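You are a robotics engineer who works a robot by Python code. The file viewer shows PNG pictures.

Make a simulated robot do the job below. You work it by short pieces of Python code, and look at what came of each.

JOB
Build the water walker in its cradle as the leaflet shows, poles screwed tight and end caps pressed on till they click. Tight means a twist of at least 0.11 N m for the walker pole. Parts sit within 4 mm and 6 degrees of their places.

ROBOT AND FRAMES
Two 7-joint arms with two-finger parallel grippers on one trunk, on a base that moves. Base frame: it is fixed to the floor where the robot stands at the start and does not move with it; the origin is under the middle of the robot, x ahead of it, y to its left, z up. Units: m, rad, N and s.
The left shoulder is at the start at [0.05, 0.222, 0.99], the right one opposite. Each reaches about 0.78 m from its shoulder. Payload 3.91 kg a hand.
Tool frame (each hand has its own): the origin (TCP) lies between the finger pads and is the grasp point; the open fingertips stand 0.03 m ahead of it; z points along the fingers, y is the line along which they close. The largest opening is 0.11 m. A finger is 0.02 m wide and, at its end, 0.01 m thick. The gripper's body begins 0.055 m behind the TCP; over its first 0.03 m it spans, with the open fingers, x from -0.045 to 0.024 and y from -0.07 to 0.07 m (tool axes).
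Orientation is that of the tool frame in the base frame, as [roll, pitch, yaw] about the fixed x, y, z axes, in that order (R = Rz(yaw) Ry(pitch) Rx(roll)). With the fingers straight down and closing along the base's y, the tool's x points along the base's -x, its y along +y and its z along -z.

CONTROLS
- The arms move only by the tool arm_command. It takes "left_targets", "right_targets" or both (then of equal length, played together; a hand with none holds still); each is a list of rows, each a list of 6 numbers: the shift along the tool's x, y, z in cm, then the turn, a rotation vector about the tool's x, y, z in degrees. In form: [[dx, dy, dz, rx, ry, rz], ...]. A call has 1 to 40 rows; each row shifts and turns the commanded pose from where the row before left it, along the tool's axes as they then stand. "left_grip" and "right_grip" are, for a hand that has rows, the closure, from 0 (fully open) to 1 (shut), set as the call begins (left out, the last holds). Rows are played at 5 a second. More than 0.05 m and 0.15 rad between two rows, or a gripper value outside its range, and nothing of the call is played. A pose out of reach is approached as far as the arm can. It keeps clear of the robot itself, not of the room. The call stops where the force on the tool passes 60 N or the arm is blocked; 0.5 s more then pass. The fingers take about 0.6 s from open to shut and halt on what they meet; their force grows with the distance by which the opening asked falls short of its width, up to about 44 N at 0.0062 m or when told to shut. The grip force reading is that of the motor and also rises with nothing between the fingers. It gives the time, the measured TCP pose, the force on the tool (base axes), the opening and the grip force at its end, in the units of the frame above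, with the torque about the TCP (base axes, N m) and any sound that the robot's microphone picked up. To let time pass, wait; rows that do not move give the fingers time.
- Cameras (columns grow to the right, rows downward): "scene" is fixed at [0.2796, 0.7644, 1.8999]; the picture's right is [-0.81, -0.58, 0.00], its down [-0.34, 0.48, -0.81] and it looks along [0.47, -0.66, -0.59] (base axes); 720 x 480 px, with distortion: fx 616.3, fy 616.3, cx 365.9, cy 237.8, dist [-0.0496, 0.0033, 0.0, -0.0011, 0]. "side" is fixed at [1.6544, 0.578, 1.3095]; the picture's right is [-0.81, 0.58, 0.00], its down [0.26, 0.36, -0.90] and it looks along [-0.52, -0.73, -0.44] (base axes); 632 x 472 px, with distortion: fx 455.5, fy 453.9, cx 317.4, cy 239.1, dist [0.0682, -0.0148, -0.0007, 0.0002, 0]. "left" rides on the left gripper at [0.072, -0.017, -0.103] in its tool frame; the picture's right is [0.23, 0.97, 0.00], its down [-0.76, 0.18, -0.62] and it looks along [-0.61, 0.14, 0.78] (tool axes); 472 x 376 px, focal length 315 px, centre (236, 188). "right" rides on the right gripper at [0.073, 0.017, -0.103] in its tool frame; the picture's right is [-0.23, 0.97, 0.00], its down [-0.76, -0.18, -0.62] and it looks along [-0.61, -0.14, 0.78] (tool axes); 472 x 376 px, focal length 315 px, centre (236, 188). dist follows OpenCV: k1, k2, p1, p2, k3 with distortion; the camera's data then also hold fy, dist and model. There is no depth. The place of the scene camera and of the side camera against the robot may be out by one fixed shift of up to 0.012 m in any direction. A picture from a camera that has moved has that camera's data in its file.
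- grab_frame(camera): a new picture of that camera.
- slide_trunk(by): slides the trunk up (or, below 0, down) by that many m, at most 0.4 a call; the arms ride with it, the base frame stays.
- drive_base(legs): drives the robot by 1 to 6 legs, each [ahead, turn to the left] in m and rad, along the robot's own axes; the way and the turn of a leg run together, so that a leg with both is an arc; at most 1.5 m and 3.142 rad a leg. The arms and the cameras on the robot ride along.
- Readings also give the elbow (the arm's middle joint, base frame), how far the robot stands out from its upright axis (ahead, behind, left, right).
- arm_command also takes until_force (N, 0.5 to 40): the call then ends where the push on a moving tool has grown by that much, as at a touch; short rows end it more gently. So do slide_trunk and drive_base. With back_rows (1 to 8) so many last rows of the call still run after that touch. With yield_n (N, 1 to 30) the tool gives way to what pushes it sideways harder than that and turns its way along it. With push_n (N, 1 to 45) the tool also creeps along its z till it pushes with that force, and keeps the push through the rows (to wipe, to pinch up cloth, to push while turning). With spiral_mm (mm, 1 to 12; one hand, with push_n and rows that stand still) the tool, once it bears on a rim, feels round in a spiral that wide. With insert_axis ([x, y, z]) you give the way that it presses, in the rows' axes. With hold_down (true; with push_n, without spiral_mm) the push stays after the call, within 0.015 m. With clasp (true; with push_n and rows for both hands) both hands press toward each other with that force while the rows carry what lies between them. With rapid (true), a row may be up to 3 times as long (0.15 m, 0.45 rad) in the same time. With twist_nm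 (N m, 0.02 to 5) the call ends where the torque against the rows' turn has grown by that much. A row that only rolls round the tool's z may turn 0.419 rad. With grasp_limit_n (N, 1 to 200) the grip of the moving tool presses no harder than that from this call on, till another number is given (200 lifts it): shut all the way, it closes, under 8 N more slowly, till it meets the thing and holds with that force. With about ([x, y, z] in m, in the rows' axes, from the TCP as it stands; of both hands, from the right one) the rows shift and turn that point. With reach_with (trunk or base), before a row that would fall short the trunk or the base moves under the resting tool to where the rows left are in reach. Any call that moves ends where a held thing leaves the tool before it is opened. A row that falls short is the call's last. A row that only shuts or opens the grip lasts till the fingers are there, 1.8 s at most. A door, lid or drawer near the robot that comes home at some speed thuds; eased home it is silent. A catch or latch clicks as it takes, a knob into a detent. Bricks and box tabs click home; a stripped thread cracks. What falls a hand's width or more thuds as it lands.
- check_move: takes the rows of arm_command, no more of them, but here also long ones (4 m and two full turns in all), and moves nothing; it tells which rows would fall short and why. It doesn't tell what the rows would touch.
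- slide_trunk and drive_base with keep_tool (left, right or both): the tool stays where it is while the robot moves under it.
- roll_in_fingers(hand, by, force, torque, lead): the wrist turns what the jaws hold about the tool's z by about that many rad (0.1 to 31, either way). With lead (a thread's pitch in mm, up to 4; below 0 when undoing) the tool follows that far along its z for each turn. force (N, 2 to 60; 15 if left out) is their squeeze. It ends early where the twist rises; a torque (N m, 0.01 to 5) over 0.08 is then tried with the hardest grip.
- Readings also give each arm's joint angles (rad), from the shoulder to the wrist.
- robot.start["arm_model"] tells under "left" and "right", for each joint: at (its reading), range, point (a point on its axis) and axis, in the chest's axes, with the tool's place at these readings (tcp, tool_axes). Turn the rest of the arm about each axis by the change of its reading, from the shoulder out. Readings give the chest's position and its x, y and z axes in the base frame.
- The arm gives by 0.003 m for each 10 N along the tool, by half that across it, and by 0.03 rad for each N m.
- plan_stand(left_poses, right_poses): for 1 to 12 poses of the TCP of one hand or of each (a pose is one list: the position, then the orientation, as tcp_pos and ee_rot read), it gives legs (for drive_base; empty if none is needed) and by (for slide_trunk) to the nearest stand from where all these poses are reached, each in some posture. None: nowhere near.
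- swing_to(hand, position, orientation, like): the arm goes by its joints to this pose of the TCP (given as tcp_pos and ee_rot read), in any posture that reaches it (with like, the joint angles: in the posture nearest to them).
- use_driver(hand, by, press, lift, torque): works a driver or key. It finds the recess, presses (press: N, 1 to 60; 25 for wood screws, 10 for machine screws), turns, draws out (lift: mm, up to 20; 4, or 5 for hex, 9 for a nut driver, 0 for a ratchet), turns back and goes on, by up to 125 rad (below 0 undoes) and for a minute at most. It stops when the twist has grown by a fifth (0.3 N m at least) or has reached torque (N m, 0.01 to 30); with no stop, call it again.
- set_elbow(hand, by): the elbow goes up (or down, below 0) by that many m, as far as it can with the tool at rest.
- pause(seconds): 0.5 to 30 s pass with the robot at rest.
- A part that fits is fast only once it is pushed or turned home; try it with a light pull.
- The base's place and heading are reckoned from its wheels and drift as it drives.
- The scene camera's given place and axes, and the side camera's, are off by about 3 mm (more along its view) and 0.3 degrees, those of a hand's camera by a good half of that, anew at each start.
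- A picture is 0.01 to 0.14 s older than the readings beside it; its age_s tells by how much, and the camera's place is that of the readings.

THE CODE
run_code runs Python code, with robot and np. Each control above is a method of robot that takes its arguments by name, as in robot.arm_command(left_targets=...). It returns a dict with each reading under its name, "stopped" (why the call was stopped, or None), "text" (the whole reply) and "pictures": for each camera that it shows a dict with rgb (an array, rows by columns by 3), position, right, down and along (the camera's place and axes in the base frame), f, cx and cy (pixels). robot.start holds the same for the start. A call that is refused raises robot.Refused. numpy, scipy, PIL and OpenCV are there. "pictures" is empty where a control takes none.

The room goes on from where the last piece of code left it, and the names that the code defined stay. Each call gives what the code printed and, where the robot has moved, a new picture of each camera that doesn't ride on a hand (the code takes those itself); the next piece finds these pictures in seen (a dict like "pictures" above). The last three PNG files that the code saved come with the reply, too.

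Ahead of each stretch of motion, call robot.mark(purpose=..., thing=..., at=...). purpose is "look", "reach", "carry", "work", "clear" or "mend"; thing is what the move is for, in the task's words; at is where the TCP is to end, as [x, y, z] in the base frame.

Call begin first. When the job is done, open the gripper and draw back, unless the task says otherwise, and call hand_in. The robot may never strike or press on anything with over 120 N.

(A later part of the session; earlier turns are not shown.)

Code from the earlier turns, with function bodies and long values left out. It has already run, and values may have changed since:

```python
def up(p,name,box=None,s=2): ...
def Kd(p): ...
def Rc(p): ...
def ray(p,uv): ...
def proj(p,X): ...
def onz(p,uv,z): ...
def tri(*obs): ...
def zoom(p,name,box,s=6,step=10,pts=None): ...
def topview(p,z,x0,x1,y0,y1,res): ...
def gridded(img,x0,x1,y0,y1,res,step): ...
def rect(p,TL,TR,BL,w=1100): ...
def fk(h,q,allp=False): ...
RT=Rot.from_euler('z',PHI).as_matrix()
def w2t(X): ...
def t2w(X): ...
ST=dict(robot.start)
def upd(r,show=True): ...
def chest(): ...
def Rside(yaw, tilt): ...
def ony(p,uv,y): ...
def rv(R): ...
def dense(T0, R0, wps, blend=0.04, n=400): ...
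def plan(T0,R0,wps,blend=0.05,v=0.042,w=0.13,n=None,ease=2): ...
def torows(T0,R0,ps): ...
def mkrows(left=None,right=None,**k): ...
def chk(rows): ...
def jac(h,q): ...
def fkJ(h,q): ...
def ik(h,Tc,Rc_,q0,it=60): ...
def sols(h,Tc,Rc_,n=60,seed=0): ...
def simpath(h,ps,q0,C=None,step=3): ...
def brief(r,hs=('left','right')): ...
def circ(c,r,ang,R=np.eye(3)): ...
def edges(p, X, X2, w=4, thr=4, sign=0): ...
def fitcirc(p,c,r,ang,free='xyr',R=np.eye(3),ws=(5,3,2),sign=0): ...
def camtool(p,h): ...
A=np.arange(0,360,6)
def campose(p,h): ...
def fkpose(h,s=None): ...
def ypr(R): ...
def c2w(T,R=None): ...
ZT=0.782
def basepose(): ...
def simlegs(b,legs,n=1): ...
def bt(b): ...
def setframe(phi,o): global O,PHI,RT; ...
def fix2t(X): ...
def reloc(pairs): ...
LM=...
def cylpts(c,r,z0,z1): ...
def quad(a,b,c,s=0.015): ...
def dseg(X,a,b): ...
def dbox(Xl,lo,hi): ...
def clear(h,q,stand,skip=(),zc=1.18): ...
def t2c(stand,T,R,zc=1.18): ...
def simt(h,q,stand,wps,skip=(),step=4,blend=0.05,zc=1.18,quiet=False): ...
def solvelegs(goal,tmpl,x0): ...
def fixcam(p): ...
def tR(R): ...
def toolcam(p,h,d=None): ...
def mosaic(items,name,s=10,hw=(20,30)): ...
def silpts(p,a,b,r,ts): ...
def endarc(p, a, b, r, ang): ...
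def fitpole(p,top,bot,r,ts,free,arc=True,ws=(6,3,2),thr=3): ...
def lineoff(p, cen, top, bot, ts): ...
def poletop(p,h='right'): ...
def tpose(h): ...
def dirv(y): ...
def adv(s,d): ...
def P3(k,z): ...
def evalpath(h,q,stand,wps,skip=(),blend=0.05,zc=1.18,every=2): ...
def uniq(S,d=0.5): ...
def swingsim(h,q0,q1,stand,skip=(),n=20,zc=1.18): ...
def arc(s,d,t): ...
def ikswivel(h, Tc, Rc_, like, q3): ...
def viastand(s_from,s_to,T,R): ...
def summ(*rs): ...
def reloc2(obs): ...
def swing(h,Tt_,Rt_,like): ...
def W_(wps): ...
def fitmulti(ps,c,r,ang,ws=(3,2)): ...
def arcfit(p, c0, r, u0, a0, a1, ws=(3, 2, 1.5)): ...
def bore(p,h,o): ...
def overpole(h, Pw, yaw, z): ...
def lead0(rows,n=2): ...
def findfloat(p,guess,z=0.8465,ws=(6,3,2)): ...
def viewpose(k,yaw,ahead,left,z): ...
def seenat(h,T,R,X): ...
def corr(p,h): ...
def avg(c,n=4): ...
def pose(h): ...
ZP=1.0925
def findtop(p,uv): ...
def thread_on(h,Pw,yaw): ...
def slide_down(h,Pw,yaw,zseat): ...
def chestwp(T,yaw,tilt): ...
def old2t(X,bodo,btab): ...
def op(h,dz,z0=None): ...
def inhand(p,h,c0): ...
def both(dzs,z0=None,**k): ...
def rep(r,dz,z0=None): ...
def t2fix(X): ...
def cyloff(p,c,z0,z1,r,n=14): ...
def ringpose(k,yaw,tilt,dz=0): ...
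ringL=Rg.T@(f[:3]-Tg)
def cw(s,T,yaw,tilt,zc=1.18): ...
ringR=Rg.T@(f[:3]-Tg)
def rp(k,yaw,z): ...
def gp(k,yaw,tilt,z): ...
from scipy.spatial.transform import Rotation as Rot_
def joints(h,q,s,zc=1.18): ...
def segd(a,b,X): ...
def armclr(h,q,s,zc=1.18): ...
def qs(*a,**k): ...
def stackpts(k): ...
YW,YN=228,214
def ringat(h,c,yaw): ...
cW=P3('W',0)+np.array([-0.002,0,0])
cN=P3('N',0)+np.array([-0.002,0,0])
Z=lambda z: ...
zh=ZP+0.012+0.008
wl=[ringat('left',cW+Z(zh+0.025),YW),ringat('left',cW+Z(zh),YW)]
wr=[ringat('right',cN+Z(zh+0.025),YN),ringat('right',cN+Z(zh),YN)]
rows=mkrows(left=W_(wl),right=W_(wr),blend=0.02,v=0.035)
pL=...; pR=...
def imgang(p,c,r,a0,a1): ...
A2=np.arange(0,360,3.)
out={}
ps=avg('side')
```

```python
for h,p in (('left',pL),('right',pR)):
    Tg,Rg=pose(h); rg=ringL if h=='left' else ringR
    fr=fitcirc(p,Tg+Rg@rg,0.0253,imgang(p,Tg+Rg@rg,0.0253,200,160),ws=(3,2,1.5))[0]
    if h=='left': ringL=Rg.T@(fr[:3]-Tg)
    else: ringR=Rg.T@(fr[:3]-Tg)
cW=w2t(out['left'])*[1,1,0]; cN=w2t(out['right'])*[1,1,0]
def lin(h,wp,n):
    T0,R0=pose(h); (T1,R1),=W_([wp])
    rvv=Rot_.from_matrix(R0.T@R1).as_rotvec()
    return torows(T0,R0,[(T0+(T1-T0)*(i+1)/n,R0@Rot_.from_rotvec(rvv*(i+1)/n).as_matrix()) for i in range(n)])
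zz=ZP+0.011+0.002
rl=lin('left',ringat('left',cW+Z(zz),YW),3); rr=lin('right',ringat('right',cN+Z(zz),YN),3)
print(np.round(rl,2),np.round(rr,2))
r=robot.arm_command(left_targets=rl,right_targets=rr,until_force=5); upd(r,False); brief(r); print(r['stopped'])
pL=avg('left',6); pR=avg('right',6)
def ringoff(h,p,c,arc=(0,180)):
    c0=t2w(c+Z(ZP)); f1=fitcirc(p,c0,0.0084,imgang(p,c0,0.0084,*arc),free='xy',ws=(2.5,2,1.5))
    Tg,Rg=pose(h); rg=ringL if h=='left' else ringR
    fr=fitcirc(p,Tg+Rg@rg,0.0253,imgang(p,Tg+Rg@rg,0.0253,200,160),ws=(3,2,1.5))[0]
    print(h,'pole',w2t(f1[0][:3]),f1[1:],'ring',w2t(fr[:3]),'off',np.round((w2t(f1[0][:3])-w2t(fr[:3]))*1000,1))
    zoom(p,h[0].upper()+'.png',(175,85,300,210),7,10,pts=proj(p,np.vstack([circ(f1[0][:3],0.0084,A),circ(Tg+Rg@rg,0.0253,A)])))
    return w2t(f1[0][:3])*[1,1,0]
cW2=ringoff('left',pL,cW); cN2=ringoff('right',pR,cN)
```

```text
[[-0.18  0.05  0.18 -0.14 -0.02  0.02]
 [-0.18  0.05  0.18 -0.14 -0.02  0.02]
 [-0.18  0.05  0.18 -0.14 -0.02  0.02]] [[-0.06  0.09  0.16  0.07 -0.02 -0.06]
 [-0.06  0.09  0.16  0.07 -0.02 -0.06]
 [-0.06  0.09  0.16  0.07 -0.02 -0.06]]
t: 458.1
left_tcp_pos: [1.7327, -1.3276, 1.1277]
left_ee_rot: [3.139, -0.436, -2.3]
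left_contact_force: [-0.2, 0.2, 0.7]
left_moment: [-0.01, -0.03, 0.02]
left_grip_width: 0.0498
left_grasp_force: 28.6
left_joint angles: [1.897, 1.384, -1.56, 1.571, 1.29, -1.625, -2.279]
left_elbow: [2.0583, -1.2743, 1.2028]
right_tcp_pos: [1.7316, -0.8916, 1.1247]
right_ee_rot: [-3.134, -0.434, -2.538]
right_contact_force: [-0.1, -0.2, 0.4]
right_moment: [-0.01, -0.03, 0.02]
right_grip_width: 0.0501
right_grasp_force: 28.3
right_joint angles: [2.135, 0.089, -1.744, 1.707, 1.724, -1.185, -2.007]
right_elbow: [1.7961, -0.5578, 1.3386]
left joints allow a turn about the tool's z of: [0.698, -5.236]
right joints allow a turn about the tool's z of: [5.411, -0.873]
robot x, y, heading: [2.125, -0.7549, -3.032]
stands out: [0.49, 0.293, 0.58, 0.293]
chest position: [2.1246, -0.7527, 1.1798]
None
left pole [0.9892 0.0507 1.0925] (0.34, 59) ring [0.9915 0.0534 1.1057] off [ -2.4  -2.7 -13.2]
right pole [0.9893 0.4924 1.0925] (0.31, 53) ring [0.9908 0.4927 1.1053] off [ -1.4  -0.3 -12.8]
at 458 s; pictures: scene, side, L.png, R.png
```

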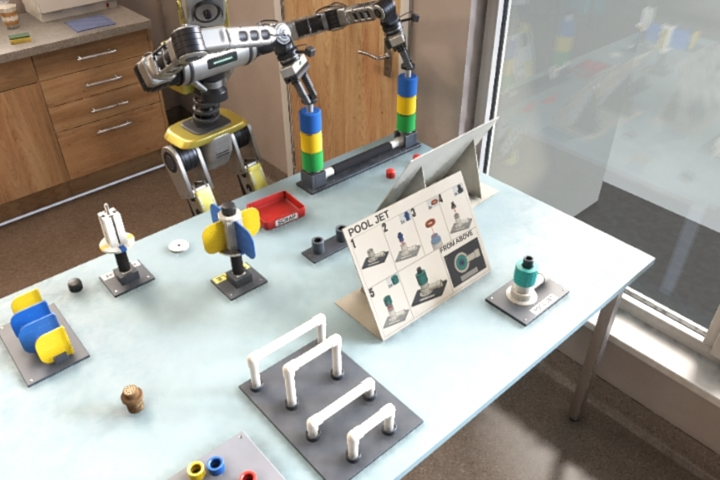

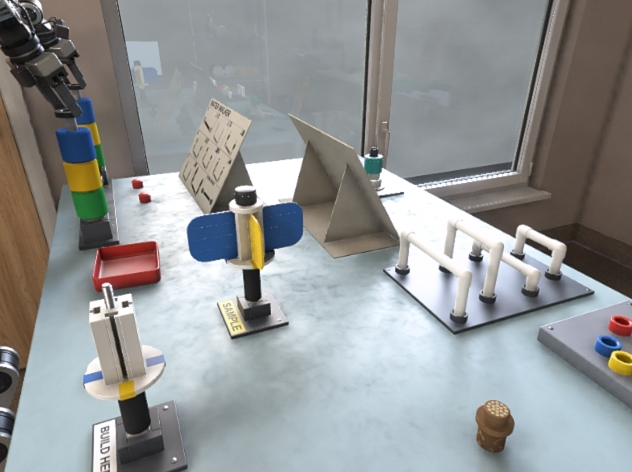

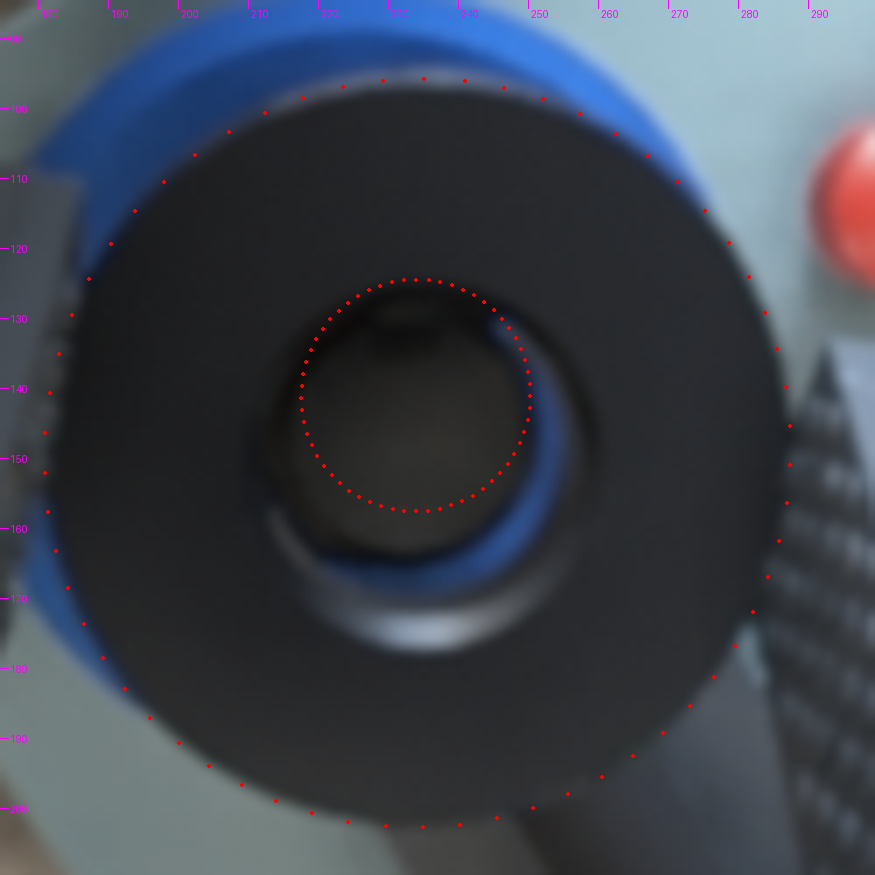

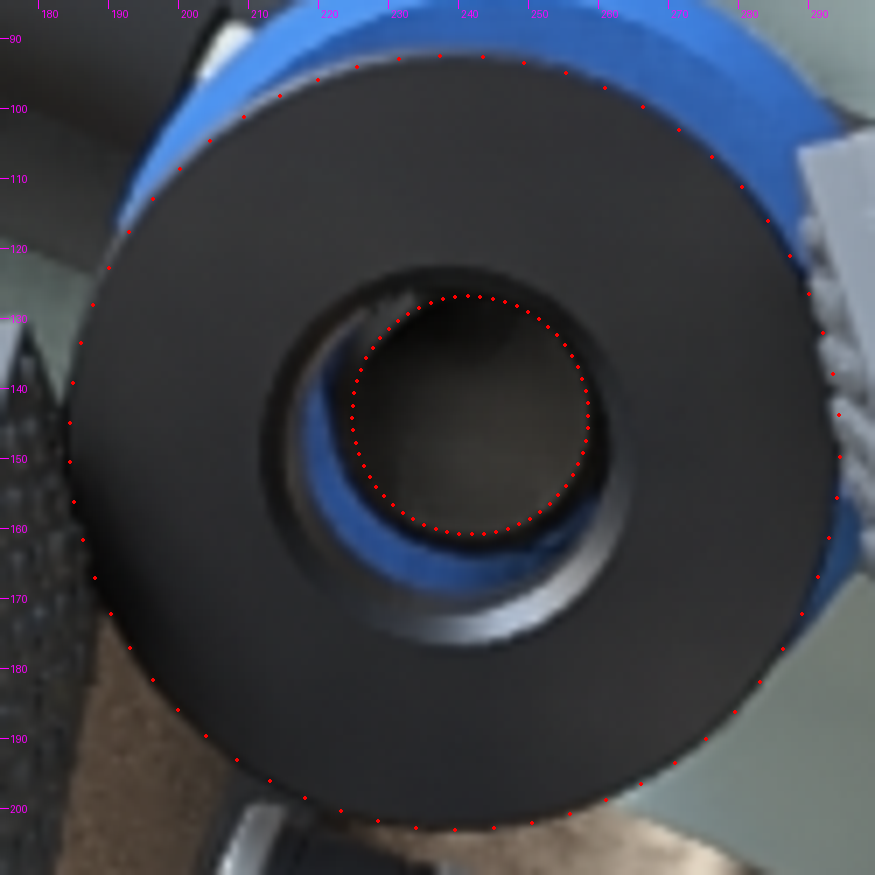

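```python
def ringoff(h,p,c,arc):
    c0=t2w(c+Z(ZP-0.002)); f1=fitcirc(p,c0,0.0105,imgang(p,c0,0.0105,*arc),free='xy',ws=(3.5,2.5,1.5))
    Tg,Rg=pose(h); rg=ringL if h=='left' else ringR
    fr=fitcirc(p,Tg+Rg@rg,0.0253,imgang(p,Tg+Rg@rg,0.0253,200,160),ws=(3,2,1.5))[0]
    print(h,'pole',w2t(f1[0][:3]),f1[1:],'ring',w2t(fr[:3]),'off',np.round((w2t(f1[0][:3])-w2t(fr[:3]))*1000,1))
    zoom(p,h[0].upper()+'.png',(200,110,275,185),11,10,pts=proj(p,np.vstack([circ(f1[0][:3],0.0105,A),circ(Tg+Rg@rg,0.0123,A)])))
    return w2t(f1[0][:3])*[1,1,0]
cW2=ringoff('left',pL,cW,(-110,10)); cN2=ringoff('right',pR,cN,(170,300))
```

```text
left pole [0.9915 0.0525 1.0905] (0.1, 40) ring [0.9915 0.0534 1.1057] off [ -0.   -1.  -15.2]
right pole [0.9891 0.4924 1.0905] (0.08, 43) ring [0.9908 0.4927 1.1053] off [ -1.6  -0.2 -14.8]
at 458 s; pictures: L.png, R.png
```

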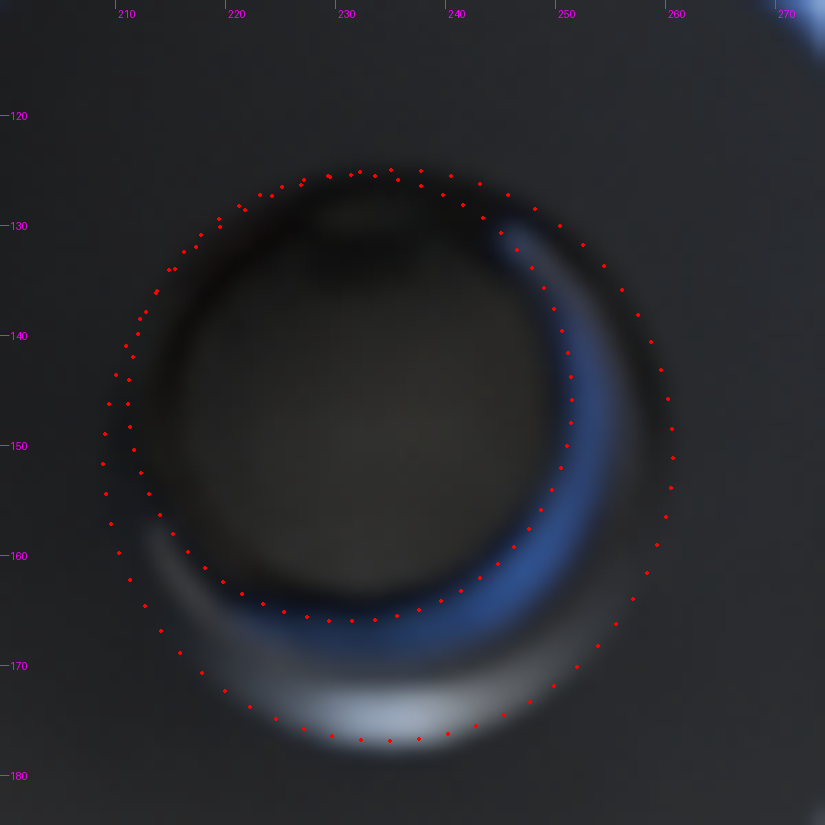

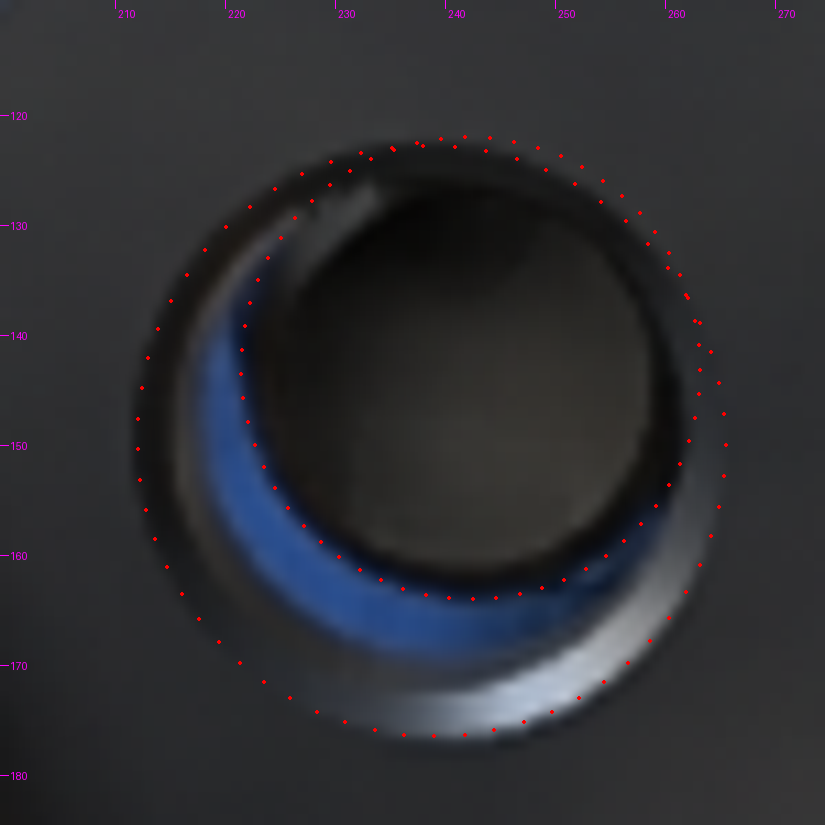

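```python
def drows(h,ds):
    T0,R0=pose(h)
    return [[float(x) for x in np.r_[R0.T@(RT@np.array(d,float))*100,0,0,0]] for d in ds]
print(t2w([1,0,0])-t2w([0,0,0]), RT@np.array([1,0,0]))
dl=[(0,-0.0009,-0.001),(0,0,-0.002),(0,0,-0.003),(0,0,-0.003)]+[(0,0,-0.0045)]*4+[(0,0,-0.003)]
dr=[(-0.0014,-0.0002,-0.001),(0,0,-0.002),(0,0,-0.003),(0,0,-0.003)]+[(0,0,-0.0045)]*4+[(0,0,-0.003)]
robot.mark(purpose='carry',thing='black ring',at=[float(x) for x in pose('right')[0]-Z(0.03)])
r=robot.arm_command(left_targets=drows('left',dl),right_targets=drows('right',dr),until_force=9); upd(r,False); brief(r); print(r['stopped'])
pL=avg('left',4); pR=avg('right',4)
zoom(pL,'L.png',(150,60,330,230),5,20); zoom(pR,'R.png',(150,60,330,230),5,20)
ps=avg('side'); zoom(ps,'S.png',(45,70,115,145),12,5)
```

```text
[1.     0.0082 0.    ] [1.     0.0082 0.    ]
t: 460.5
left_tcp_pos: [1.7339, -1.3287, 1.0956]
left_ee_rot: [3.141, -0.436, -2.3]
left_contact_force: [-1.0, -1.5, 2.9]
left_moment: [-0.03, -0.05, 0.04]
left_grip_width: 0.0498
left_grasp_force: 28.4
left_joint angles: [1.836, 1.414, -1.581, 1.609, 1.276, -1.55, -2.248]
left_elbow: [2.0651, -1.2732, 1.1971]
right_tcp_pos: [1.7309, -0.8916, 1.0968]
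right_ee_rot: [-3.132, -0.436, -2.537]
right_contact_force: [-1.5, 0.6, 0.9]
right_moment: [0.01, 0.0, 0.0]
right_grip_width: 0.0501
right_grasp_force: 28.3
right_joint angles: [2.105, 0.075, -1.798, 1.733, 1.672, -1.127, -1.965]
right_elbow: [1.7939, -0.5627, 1.3311]
left joints allow a turn about the tool's z of: [0.698, -5.236]
right joints allow a turn about the tool's z of: [5.411, -1.047]
robot x, y, heading: [2.125, -0.7549, -3.032]
stands out: [0.49, 0.293, 0.579, 0.293]
chest position: [2.1241, -0.7534, 1.1802]
None
at 461 s; pictures: scene, side, L.png, R.png, S.png
```

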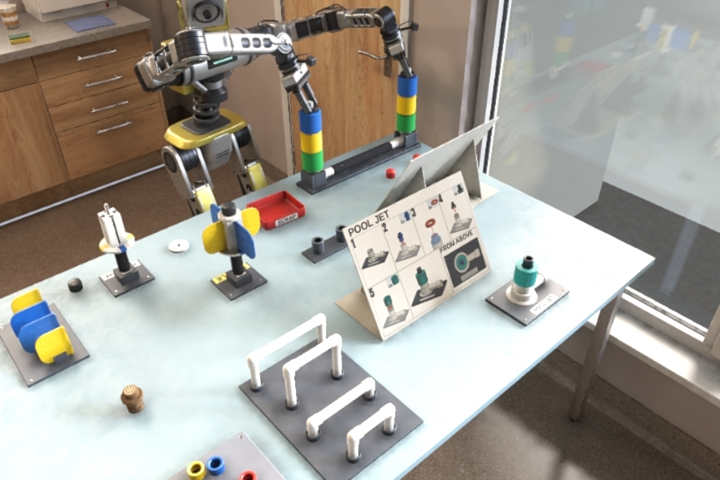

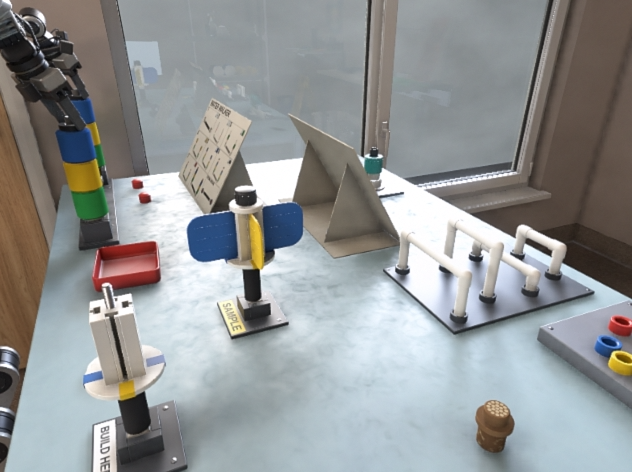

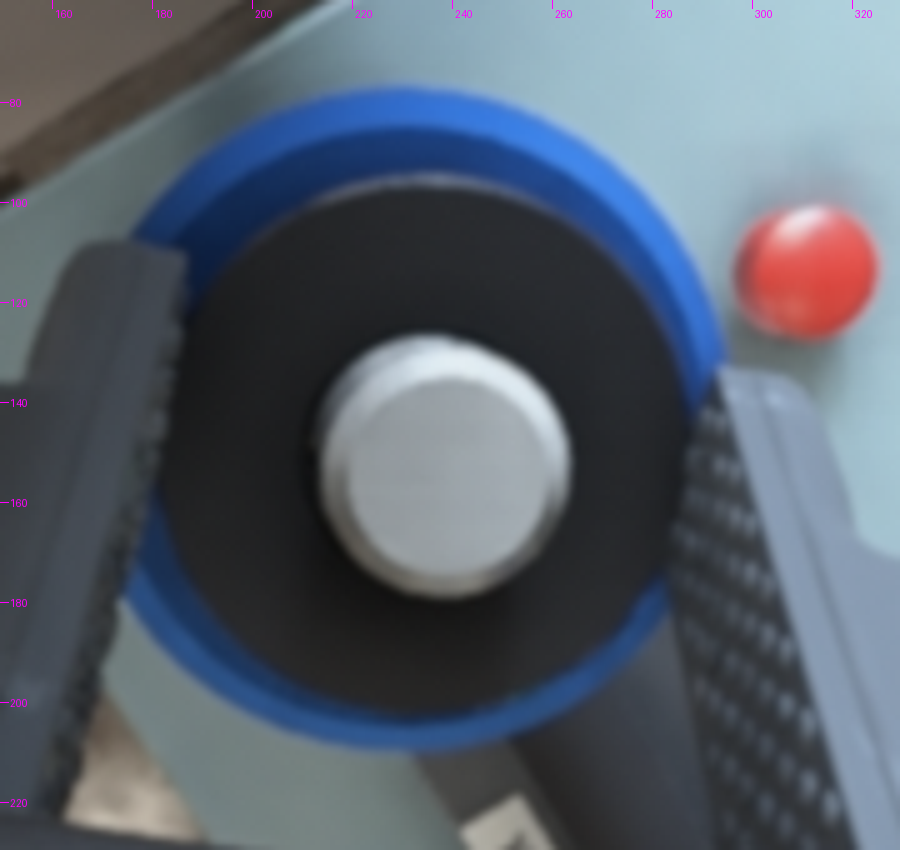

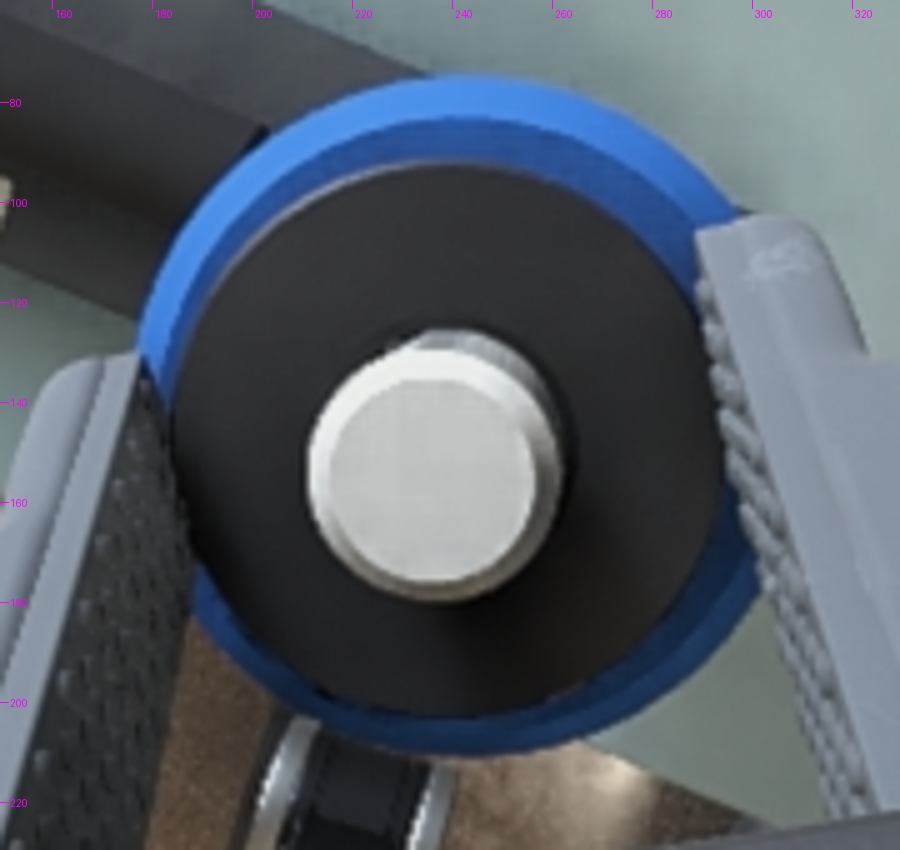

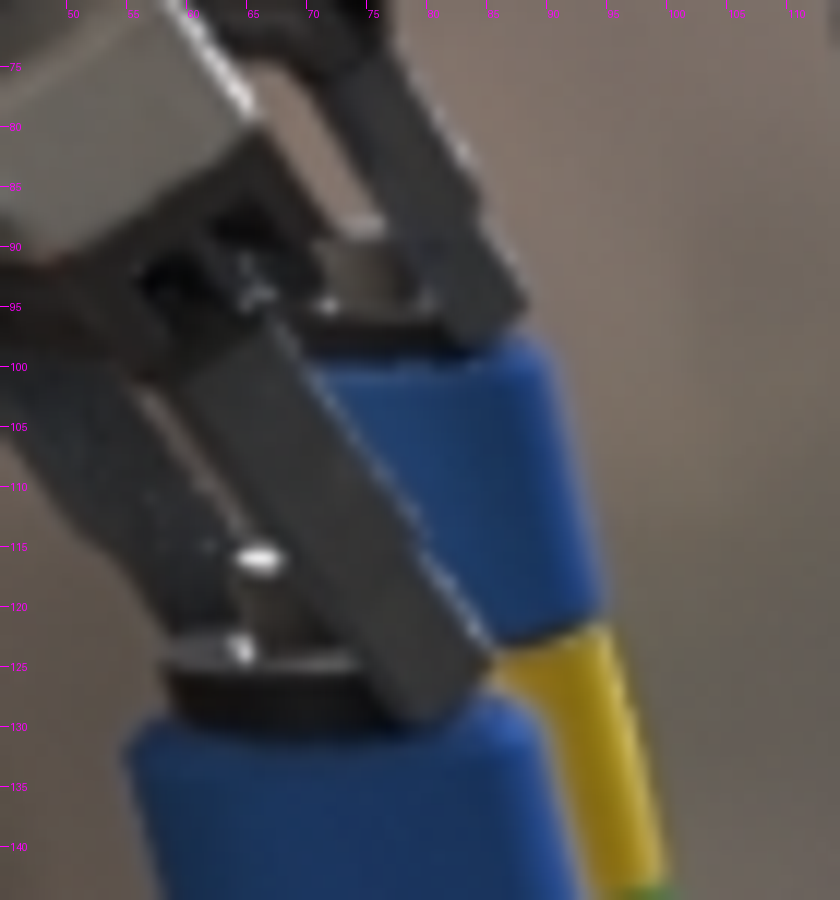

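```python
for h,p,c in (('left',pL,cW2),('right',pR,cN2)):
    f1=fitcirc(p,t2w(c+Z(ZP)),0.0084,A,ws=(3,2,1.5)); Tg,Rg=pose(h); rg=ringL if h=='left' else ringR
    print(h,w2t(f1[0][:3]),f1[0][3],w2t(Tg+Rg@rg), w2t(np.array(ST[h+'_tcp_pos'])+Rg@rg))
print(w2t(onz(pL,(311,114),0.797)))
LM['C2']=w2t(onz(pL,(311,114),0.797))
st=bt(basepose()); print(st)
def capT(k,yaw,tilt,ztcp):
    # cap axis crosses the pad's middle line at 12 mm over the table
    R=Rside(yaw,tilt); c=P3(k,ZT+0.013); u=(ztcp-c[2])/-R[2,2]
    return c-u*R[:,2],R
T0,R0=tpose('left')
Tc,Rc_=capT('C2',265,70,0.8165); print(Tc)
wl=[(T0+Z(0.05),R0),(np.array([0.885,0.17,1.14]),Rside(255,68)),(Tc+np.array([0,0.035,0.15]),Rc_),(Tc+np.array([0,0.008,0.04]),Rc_),(Tc,Rc_)]
simt('left',ST['left_joint angles'],st,[(T0,R0)]+wl,step=2,blend=0.03)
def pathq(h,st,wps,n=5):
    q=np.array(ST[h+'_joint angles']); Q=[]
    for (Ta,Ra),(Tb,Rb) in zip(wps[:-1],wps[1:]):
        rvv=Rot_.from_matrix(Ra.T@Rb).as_rotvec(); prev=(Ta,Ra)
        for i in range(1,n+1):
            cur=(Ta+(Tb-Ta)*i/n,Ra@Rot_.from_rotvec(rvv*i/n).as_matrix())
            q,_=qs(h,q,st,[prev,cur]); prev=cur; Q.append((cur[0],q))
    return Q
for T_,q in pathq('left',st,[(T0,R0)]+wl,3):
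    o,w,e=armclr('left',q,st); print(np.round(T_,3),[[float(x) for x in v] for v in o.values()],w,e)
```

```text
left [0.9914 0.0526 1.0925] 0.008384838346904013 [0.9919 0.0531 1.0752] [0.9912 0.0527 1.0746]
right [0.9906 0.4931 1.0925] 0.009252931821931916 [0.9922 0.4934 1.0764] [0.9906 0.4922 1.0775]
[0.8732 0.1073 0.797 ]
[   1.3912    0.6308 -174.2503]
[0.8738 0.1151 0.8165]
   0 [ 1.86  1.41 -1.57  1.61  1.28 -1.58 -2.25] e 0.000 [0.11 0.51 0.02] (0.016, 'fW/fing')
   2 [ 1.9   1.26 -1.54  1.52  1.28 -1.71 -2.12] e 0.000 [0.15 0.5  0.04] (0.023, 'pW/fing')
   4 [ 1.87  0.98 -1.56  1.34  1.27 -1.79 -1.78] e 0.000 [0.22 0.46 0.05] (0.049, 'pW/fing')
   6 [ 1.77  0.84 -1.59  1.2   1.27 -1.75 -1.59] e 0.000 [0.26 0.43 0.04] (0.059, 'fW/fing')
   8 [ 1.62  0.84 -1.62  1.16  1.25 -1.61 -1.49] e 0.000 [0.26 0.43 0.01] (0.058, 'fW/fing')
   10 [ 1.48  0.8  -1.64  1.05  1.23 -1.45 -1.46] e 0.000 [ 0.27  0.42 -0.02] (0.052, 'fW/fing')
   12 [ 1.33  0.73 -1.66  0.85  1.23 -1.26 -1.52] e 0.000 [ 0.28  0.4  -0.06] (0.034, 'sW/fing')
   14 [ 1.25  0.65 -1.65  0.68  1.25 -1.17 -1.58] e 0.000 [ 0.29  0.39 -0.08] (0.029, 'sW/fing')
15 end [ 1.25  0.65 -1.65  0.68  1.25 -1.17 -1.58] elbow [ 0.29  0.39 -0.08] maxerr 0.000 margin 0.20 jump 0.18 (0.016, 'fW/fing', 0)
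[0.997 0.059 1.113] [[0.333, 0.21, 0.023], [0.363, 0.408, 0.393], [0.724, 0.527, 0.392]] [1.052 0.119 1.285] [1.328 0.109 1.2  ]
[0.997 0.059 1.13 ] [[0.331, 0.224, 0.04], [0.363, 0.417, 0.398], [0.722, 0.535, 0.4]] [1.052 0.119 1.301] [1.323 0.11  1.204]
[0.997 0.059 1.146] [[0.329, 0.237, 0.056], [0.363, 0.426, 0.403], [0.72, 0.543, 0.408]] [1.052 0.119 1.318] [1.319 0.111 1.208]
[0.96  0.096 1.144] [[0.299, 0.233, 0.071], [0.363, 0.388, 0.367], [0.687, 0.503, 0.376]] [1.003 0.161 1.318] [1.272 0.124 1.221]
[0.922 0.133 1.142] [[0.273, 0.234, 0.109], [0.356, 0.357, 0.337], [0.651, 0.463, 0.345]] [0.953 0.201 1.317] [1.224 0.146 1.232]
[0.885 0.17  1.14 ] [[0.259, 0.24, 0.149], [0.337, 0.329, 0.313], [0.615, 0.425, 0.313]] [0.903 0.239 1.316] [1.176 0.181 1.24 ]
[0.881 0.163 1.082] [[0.241, 0.208, 0.127], [0.334, 0.304, 0.299], [0.603, 0.384, 0.281]] [0.895 0.231 1.259] [1.176 0.176 1.216]
[0.878 0.157 1.024] [[0.225, 0.178, 0.124], [0.328, 0.283, 0.287], [0.589, 0.348, 0.248]] [0.888 0.223 1.202] [1.172 0.176 1.194]
[0.874 0.15  0.966] [[0.211, 0.148, 0.121], [0.318, 0.269, 0.278], [0.571, 0.312, 0.216]] [0.88  0.215 1.145] [1.165 0.182 1.17 ]
[0.874 0.141 0.93 ] [[0.204, 0.129, 0.116], [0.314, 0.266, 0.278], [0.563, 0.294, 0.198]] [0.88  0.206 1.108] [1.164 0.185 1.155]
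[0.874 0.132 0.893] [[0.198, 0.114, 0.11], [0.306, 0.265, 0.282], [0.552, 0.275, 0.179]] [0.88  0.197 1.072] [1.16  0.19  1.139]
[0.874 0.123 0.856] [[0.194, 0.107, 0.105], [0.295, 0.264, 0.291], [0.539, 0.257, 0.161]] [0.88  0.188 1.035] [1.155 0.2   1.121]
[0.874 0.12  0.843] [[0.194, 0.107, 0.104], [0.29, 0.262, 0.293], [0.533, 0.25, 0.155]] [0.88  0.185 1.022] [1.152 0.205 1.115]
[0.874 0.118 0.83 ] [[0.194, 0.108, 0.105], [0.283, 0.261, 0.296], [0.527, 0.243, 0.15]] [0.88  0.183 1.008] [1.149 0.211 1.107]
[0.874 0.115 0.816] [[0.195, 0.109, 0.105], [0.276, 0.258, 0.298], [0.521, 0.236, 0.146]] [0.88  0.18  0.995] [1.146 0.217 1.1  ]
at 461 s; pictures: none, as the robot has not moved
```

```python
cW=np.array([0.9912,0.0526,0]); cN=np.array([0.9906,0.4927,0])
TL,RL=tpose('left'); TR,RR=tpose('right')
Tt,Rt=chestwp((0.40,-0.2,0),0,65)
robot.mark(purpose='clear',thing='black ring',at=[float(x) for x in t2w(Tt)])
r=robot.arm_command(left_targets=[[0]*6],right_targets=[[0]*6],left_grip=0.43,right_grip=0.43); upd(r,False)
print(r['left_grip_width'],r['right_grip_width'])
wl=[(TL+Z(0.055),RL),(np.array([0.885,0.17,1.145]),Rside(255,68)),(Tc+np.array([0,0.035,0.15]),Rc_),(Tc+np.array([0,0.008,0.04]),Rc_)]
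wr=[(TR+Z(0.065),RR),(Tt,Rt)]
rows=mkrows(left=W_(wl),right=W_(wr),blend=0.025,v=0.035)
# check that the fingertips are over the pole tops before they go sideways
for h,c in (('left',cW),('right',cN)):
    T_,R_=tpose(h); o=[]
    for row in rows[h+'_targets'][:8]:
        T_=T_+R_@np.array(row[:3])/100; R_=R_@Rot_.from_rotvec(np.radians(row[3:])).as_matrix()
        o.append((round(float(R_[:,1]@(T_-c-Z(T_[2]))),3),round(float(T_[2]-0.0314-ZP),3)))
    print(h,o)
print(len(rows['left_targets']),chk(rows))
```

```text
0.0627 0.0626
left [(0.001, -0.017), (0.0, 0.006), (0.022, 0.026), (0.055, 0.025), (0.085, 0.024), (0.113, 0.022), (0.131, 0.008), (0.131, -0.027)]
right [(-0.001, -0.02), (-0.001, -0.003), (0.0, 0.022), (0.016, 0.038), (0.039, 0.04), (0.064, 0.041), (0.089, 0.043), (0.114, 0.045)]
16 rows: every row is in reach
16 True
at 461 s; pictures: scene, side
```

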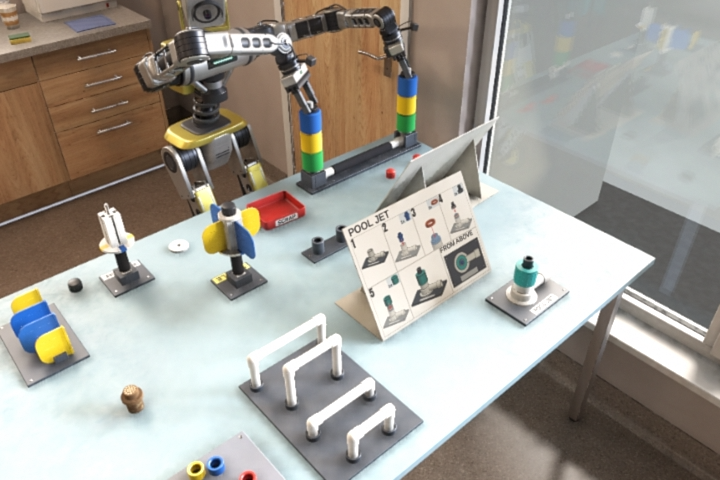

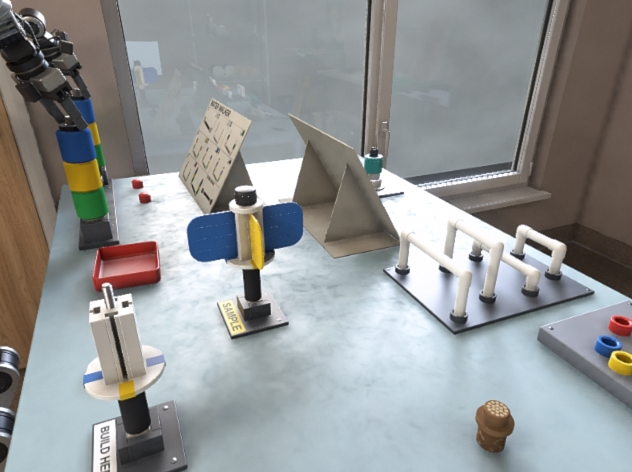

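```python
robot.mark(purpose='reach',thing='end cap',at=[float(x) for x in t2w(Tc)])
r=robot.arm_command(**rows); upd(r,False); brief(r); print(r['stopped'])
pL=avg('left',6); pLa=pL
print(tpose('left'))
up(pL,'L.png')
ps=avg('side',6); zoom(ps,'S.png',(45,70,175,215),7,10)
pc=avg('scene',6); zoom(pc,'C.png',(280,50,440,200),6,10)
```

```text
t: 464.9
left_tcp_pos: [1.6117, -1.2651, 0.8565]
left_ee_rot: [-3.139, -0.342, -1.65]
left_contact_force: [-0.6, -0.8, 0.6]
left_moment: [-0.02, -0.01, 0.01]
left_grip_width: 0.0627
left_grasp_force: 0.0
left_joint angles: [1.333, 0.73, -1.667, 0.85, 1.244, -1.262, -1.524]
left_elbow: [1.8907, -1.1878, 1.1209]
right_tcp_pos: [1.7067, -0.5991, 1.1796]
right_ee_rot: [3.141, -0.442, -3.036]
right_contact_force: [-0.2, 0.2, 0.2]
right_moment: [0.0, -0.02, -0.02]
right_grip_width: 0.0626
right_grasp_force: 0.2
right_joint angles: [2.365, 0.941, -1.833, 2.124, 1.759, -1.487, -1.991]
right_elbow: [1.8889, -0.3239, 1.3132]
left joints allow a turn about the tool's z of: [1.396, -4.538]
right joints allow a turn about the tool's z of: [5.061, -0.873]
robot x, y, heading: [2.125, -0.7549, -3.032]
stands out: [0.621, 0.293, 0.513, 0.515]
chest position: [2.1239, -0.7533, 1.18]
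None
(array([0.8758, 0.1235, 0.8575]), array([[-0.0807, -0.9964, -0.0266],
       [-0.9384,  0.085 , -0.3349],
       [ 0.336 , -0.0021, -0.9419]]))
at 465 s; pictures: scene, side, L.png, S.png, C.png
```

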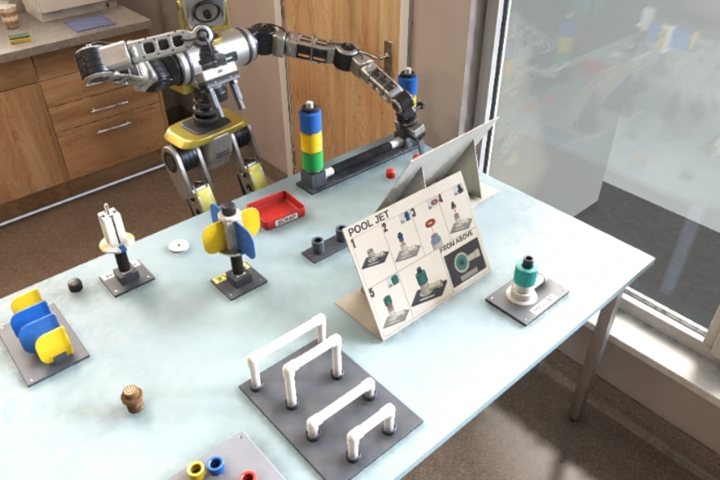

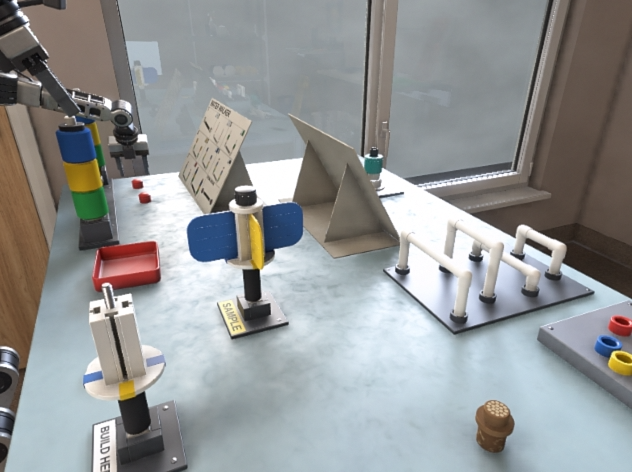

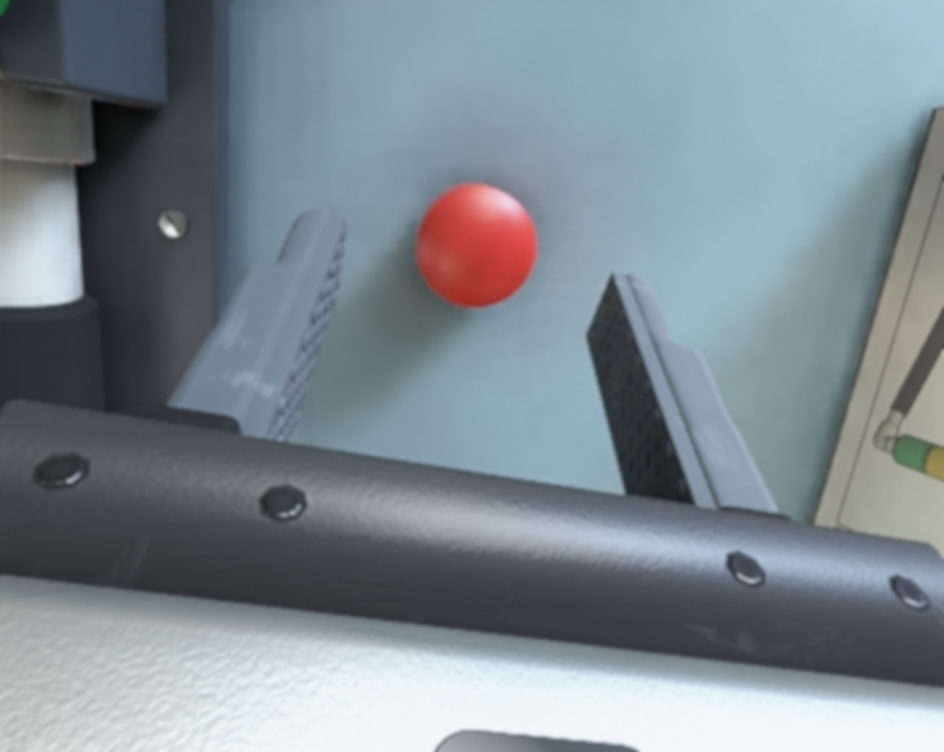

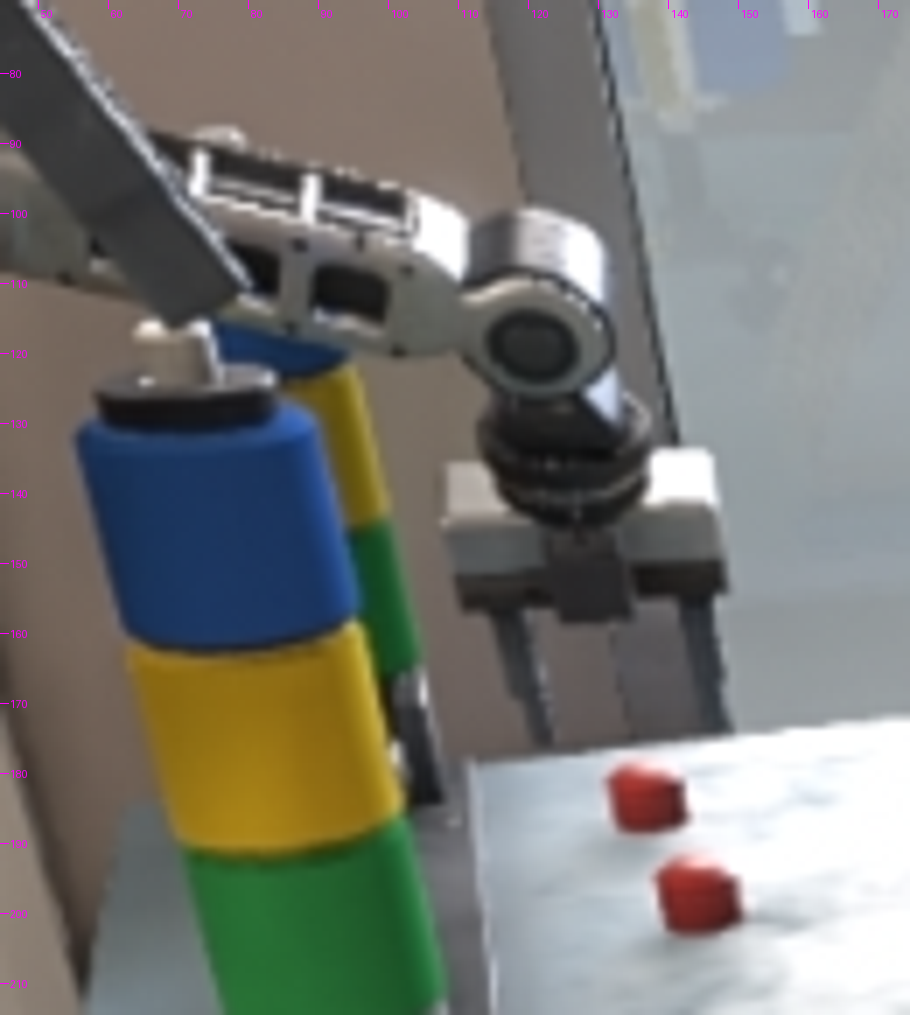

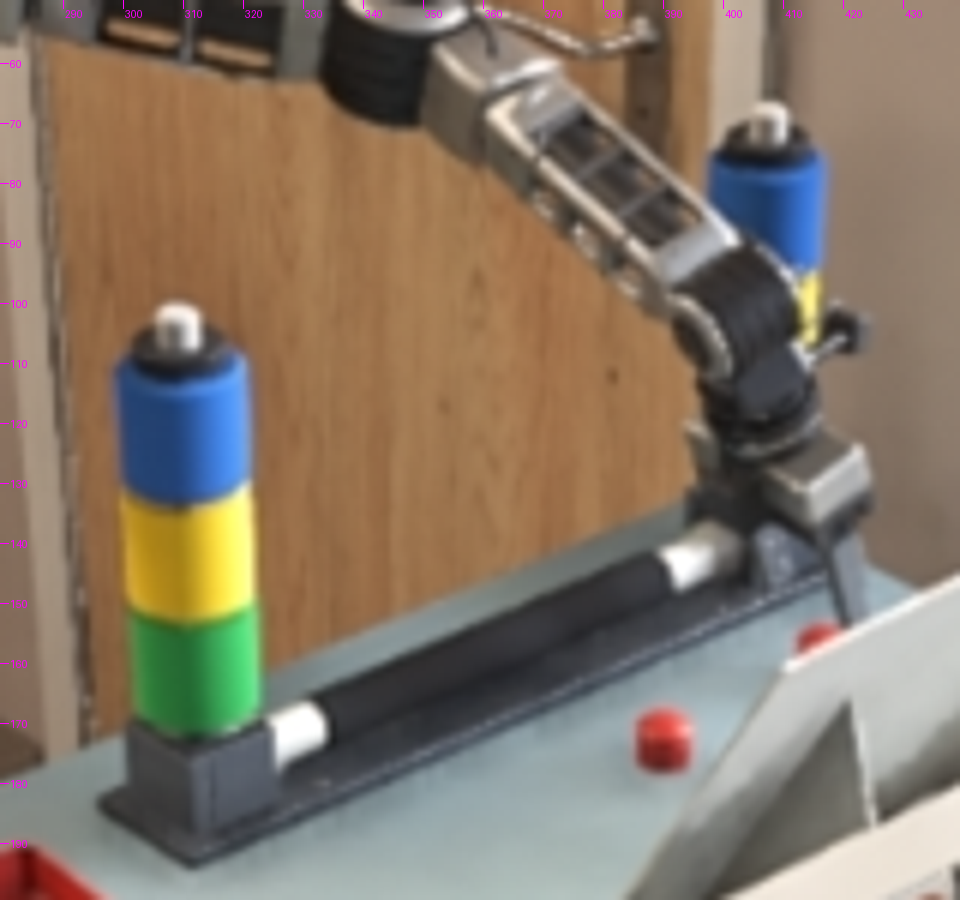

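```python
zc_=0.803
c0=onz(pL,(238.5,122.5),zc_)
f=fitcirc(pL,c0,0.016,A); print(f, w2t(f[0][:3]), w2t(pL['position'])); f=f[0]
cc=w2t(f[:3])*[1,1,0]
def capmodel(c,r=0.0162,h=0.022,H=0.029,step=3):
    return np.vstack([circ(c,r,A[::step]),circ(c+Z(h),r,A[::step]),[c+Z(H)]])
zoom(pL,'L.png',(195,80,285,165),10,10,pts=proj(pL,t2w(capmodel(cc+Z(ZT),f[3],step=1))))
zoom(ps,'S.png',(125,172,157,208),26,2,pts=proj(ps,t2fix(np.vstack([capmodel(cc+Z(ZT),f[3]),capmodel(P3('C1',ZT),f[3])]))))
zoom(pc,'C.png',(378,162,402,184),30,2,pts=proj(pc,t2fix(capmodel(P3('C1',ZT),f[3]))))
```

```text
(array([ 1.61  , -1.2797,  0.803 ,  0.017 ]), 0.2, 60) [0.8728 0.1087 0.803 ] [0.8902 0.0861 0.9816]
at 465 s; pictures: L.png, S.png, C.png
```

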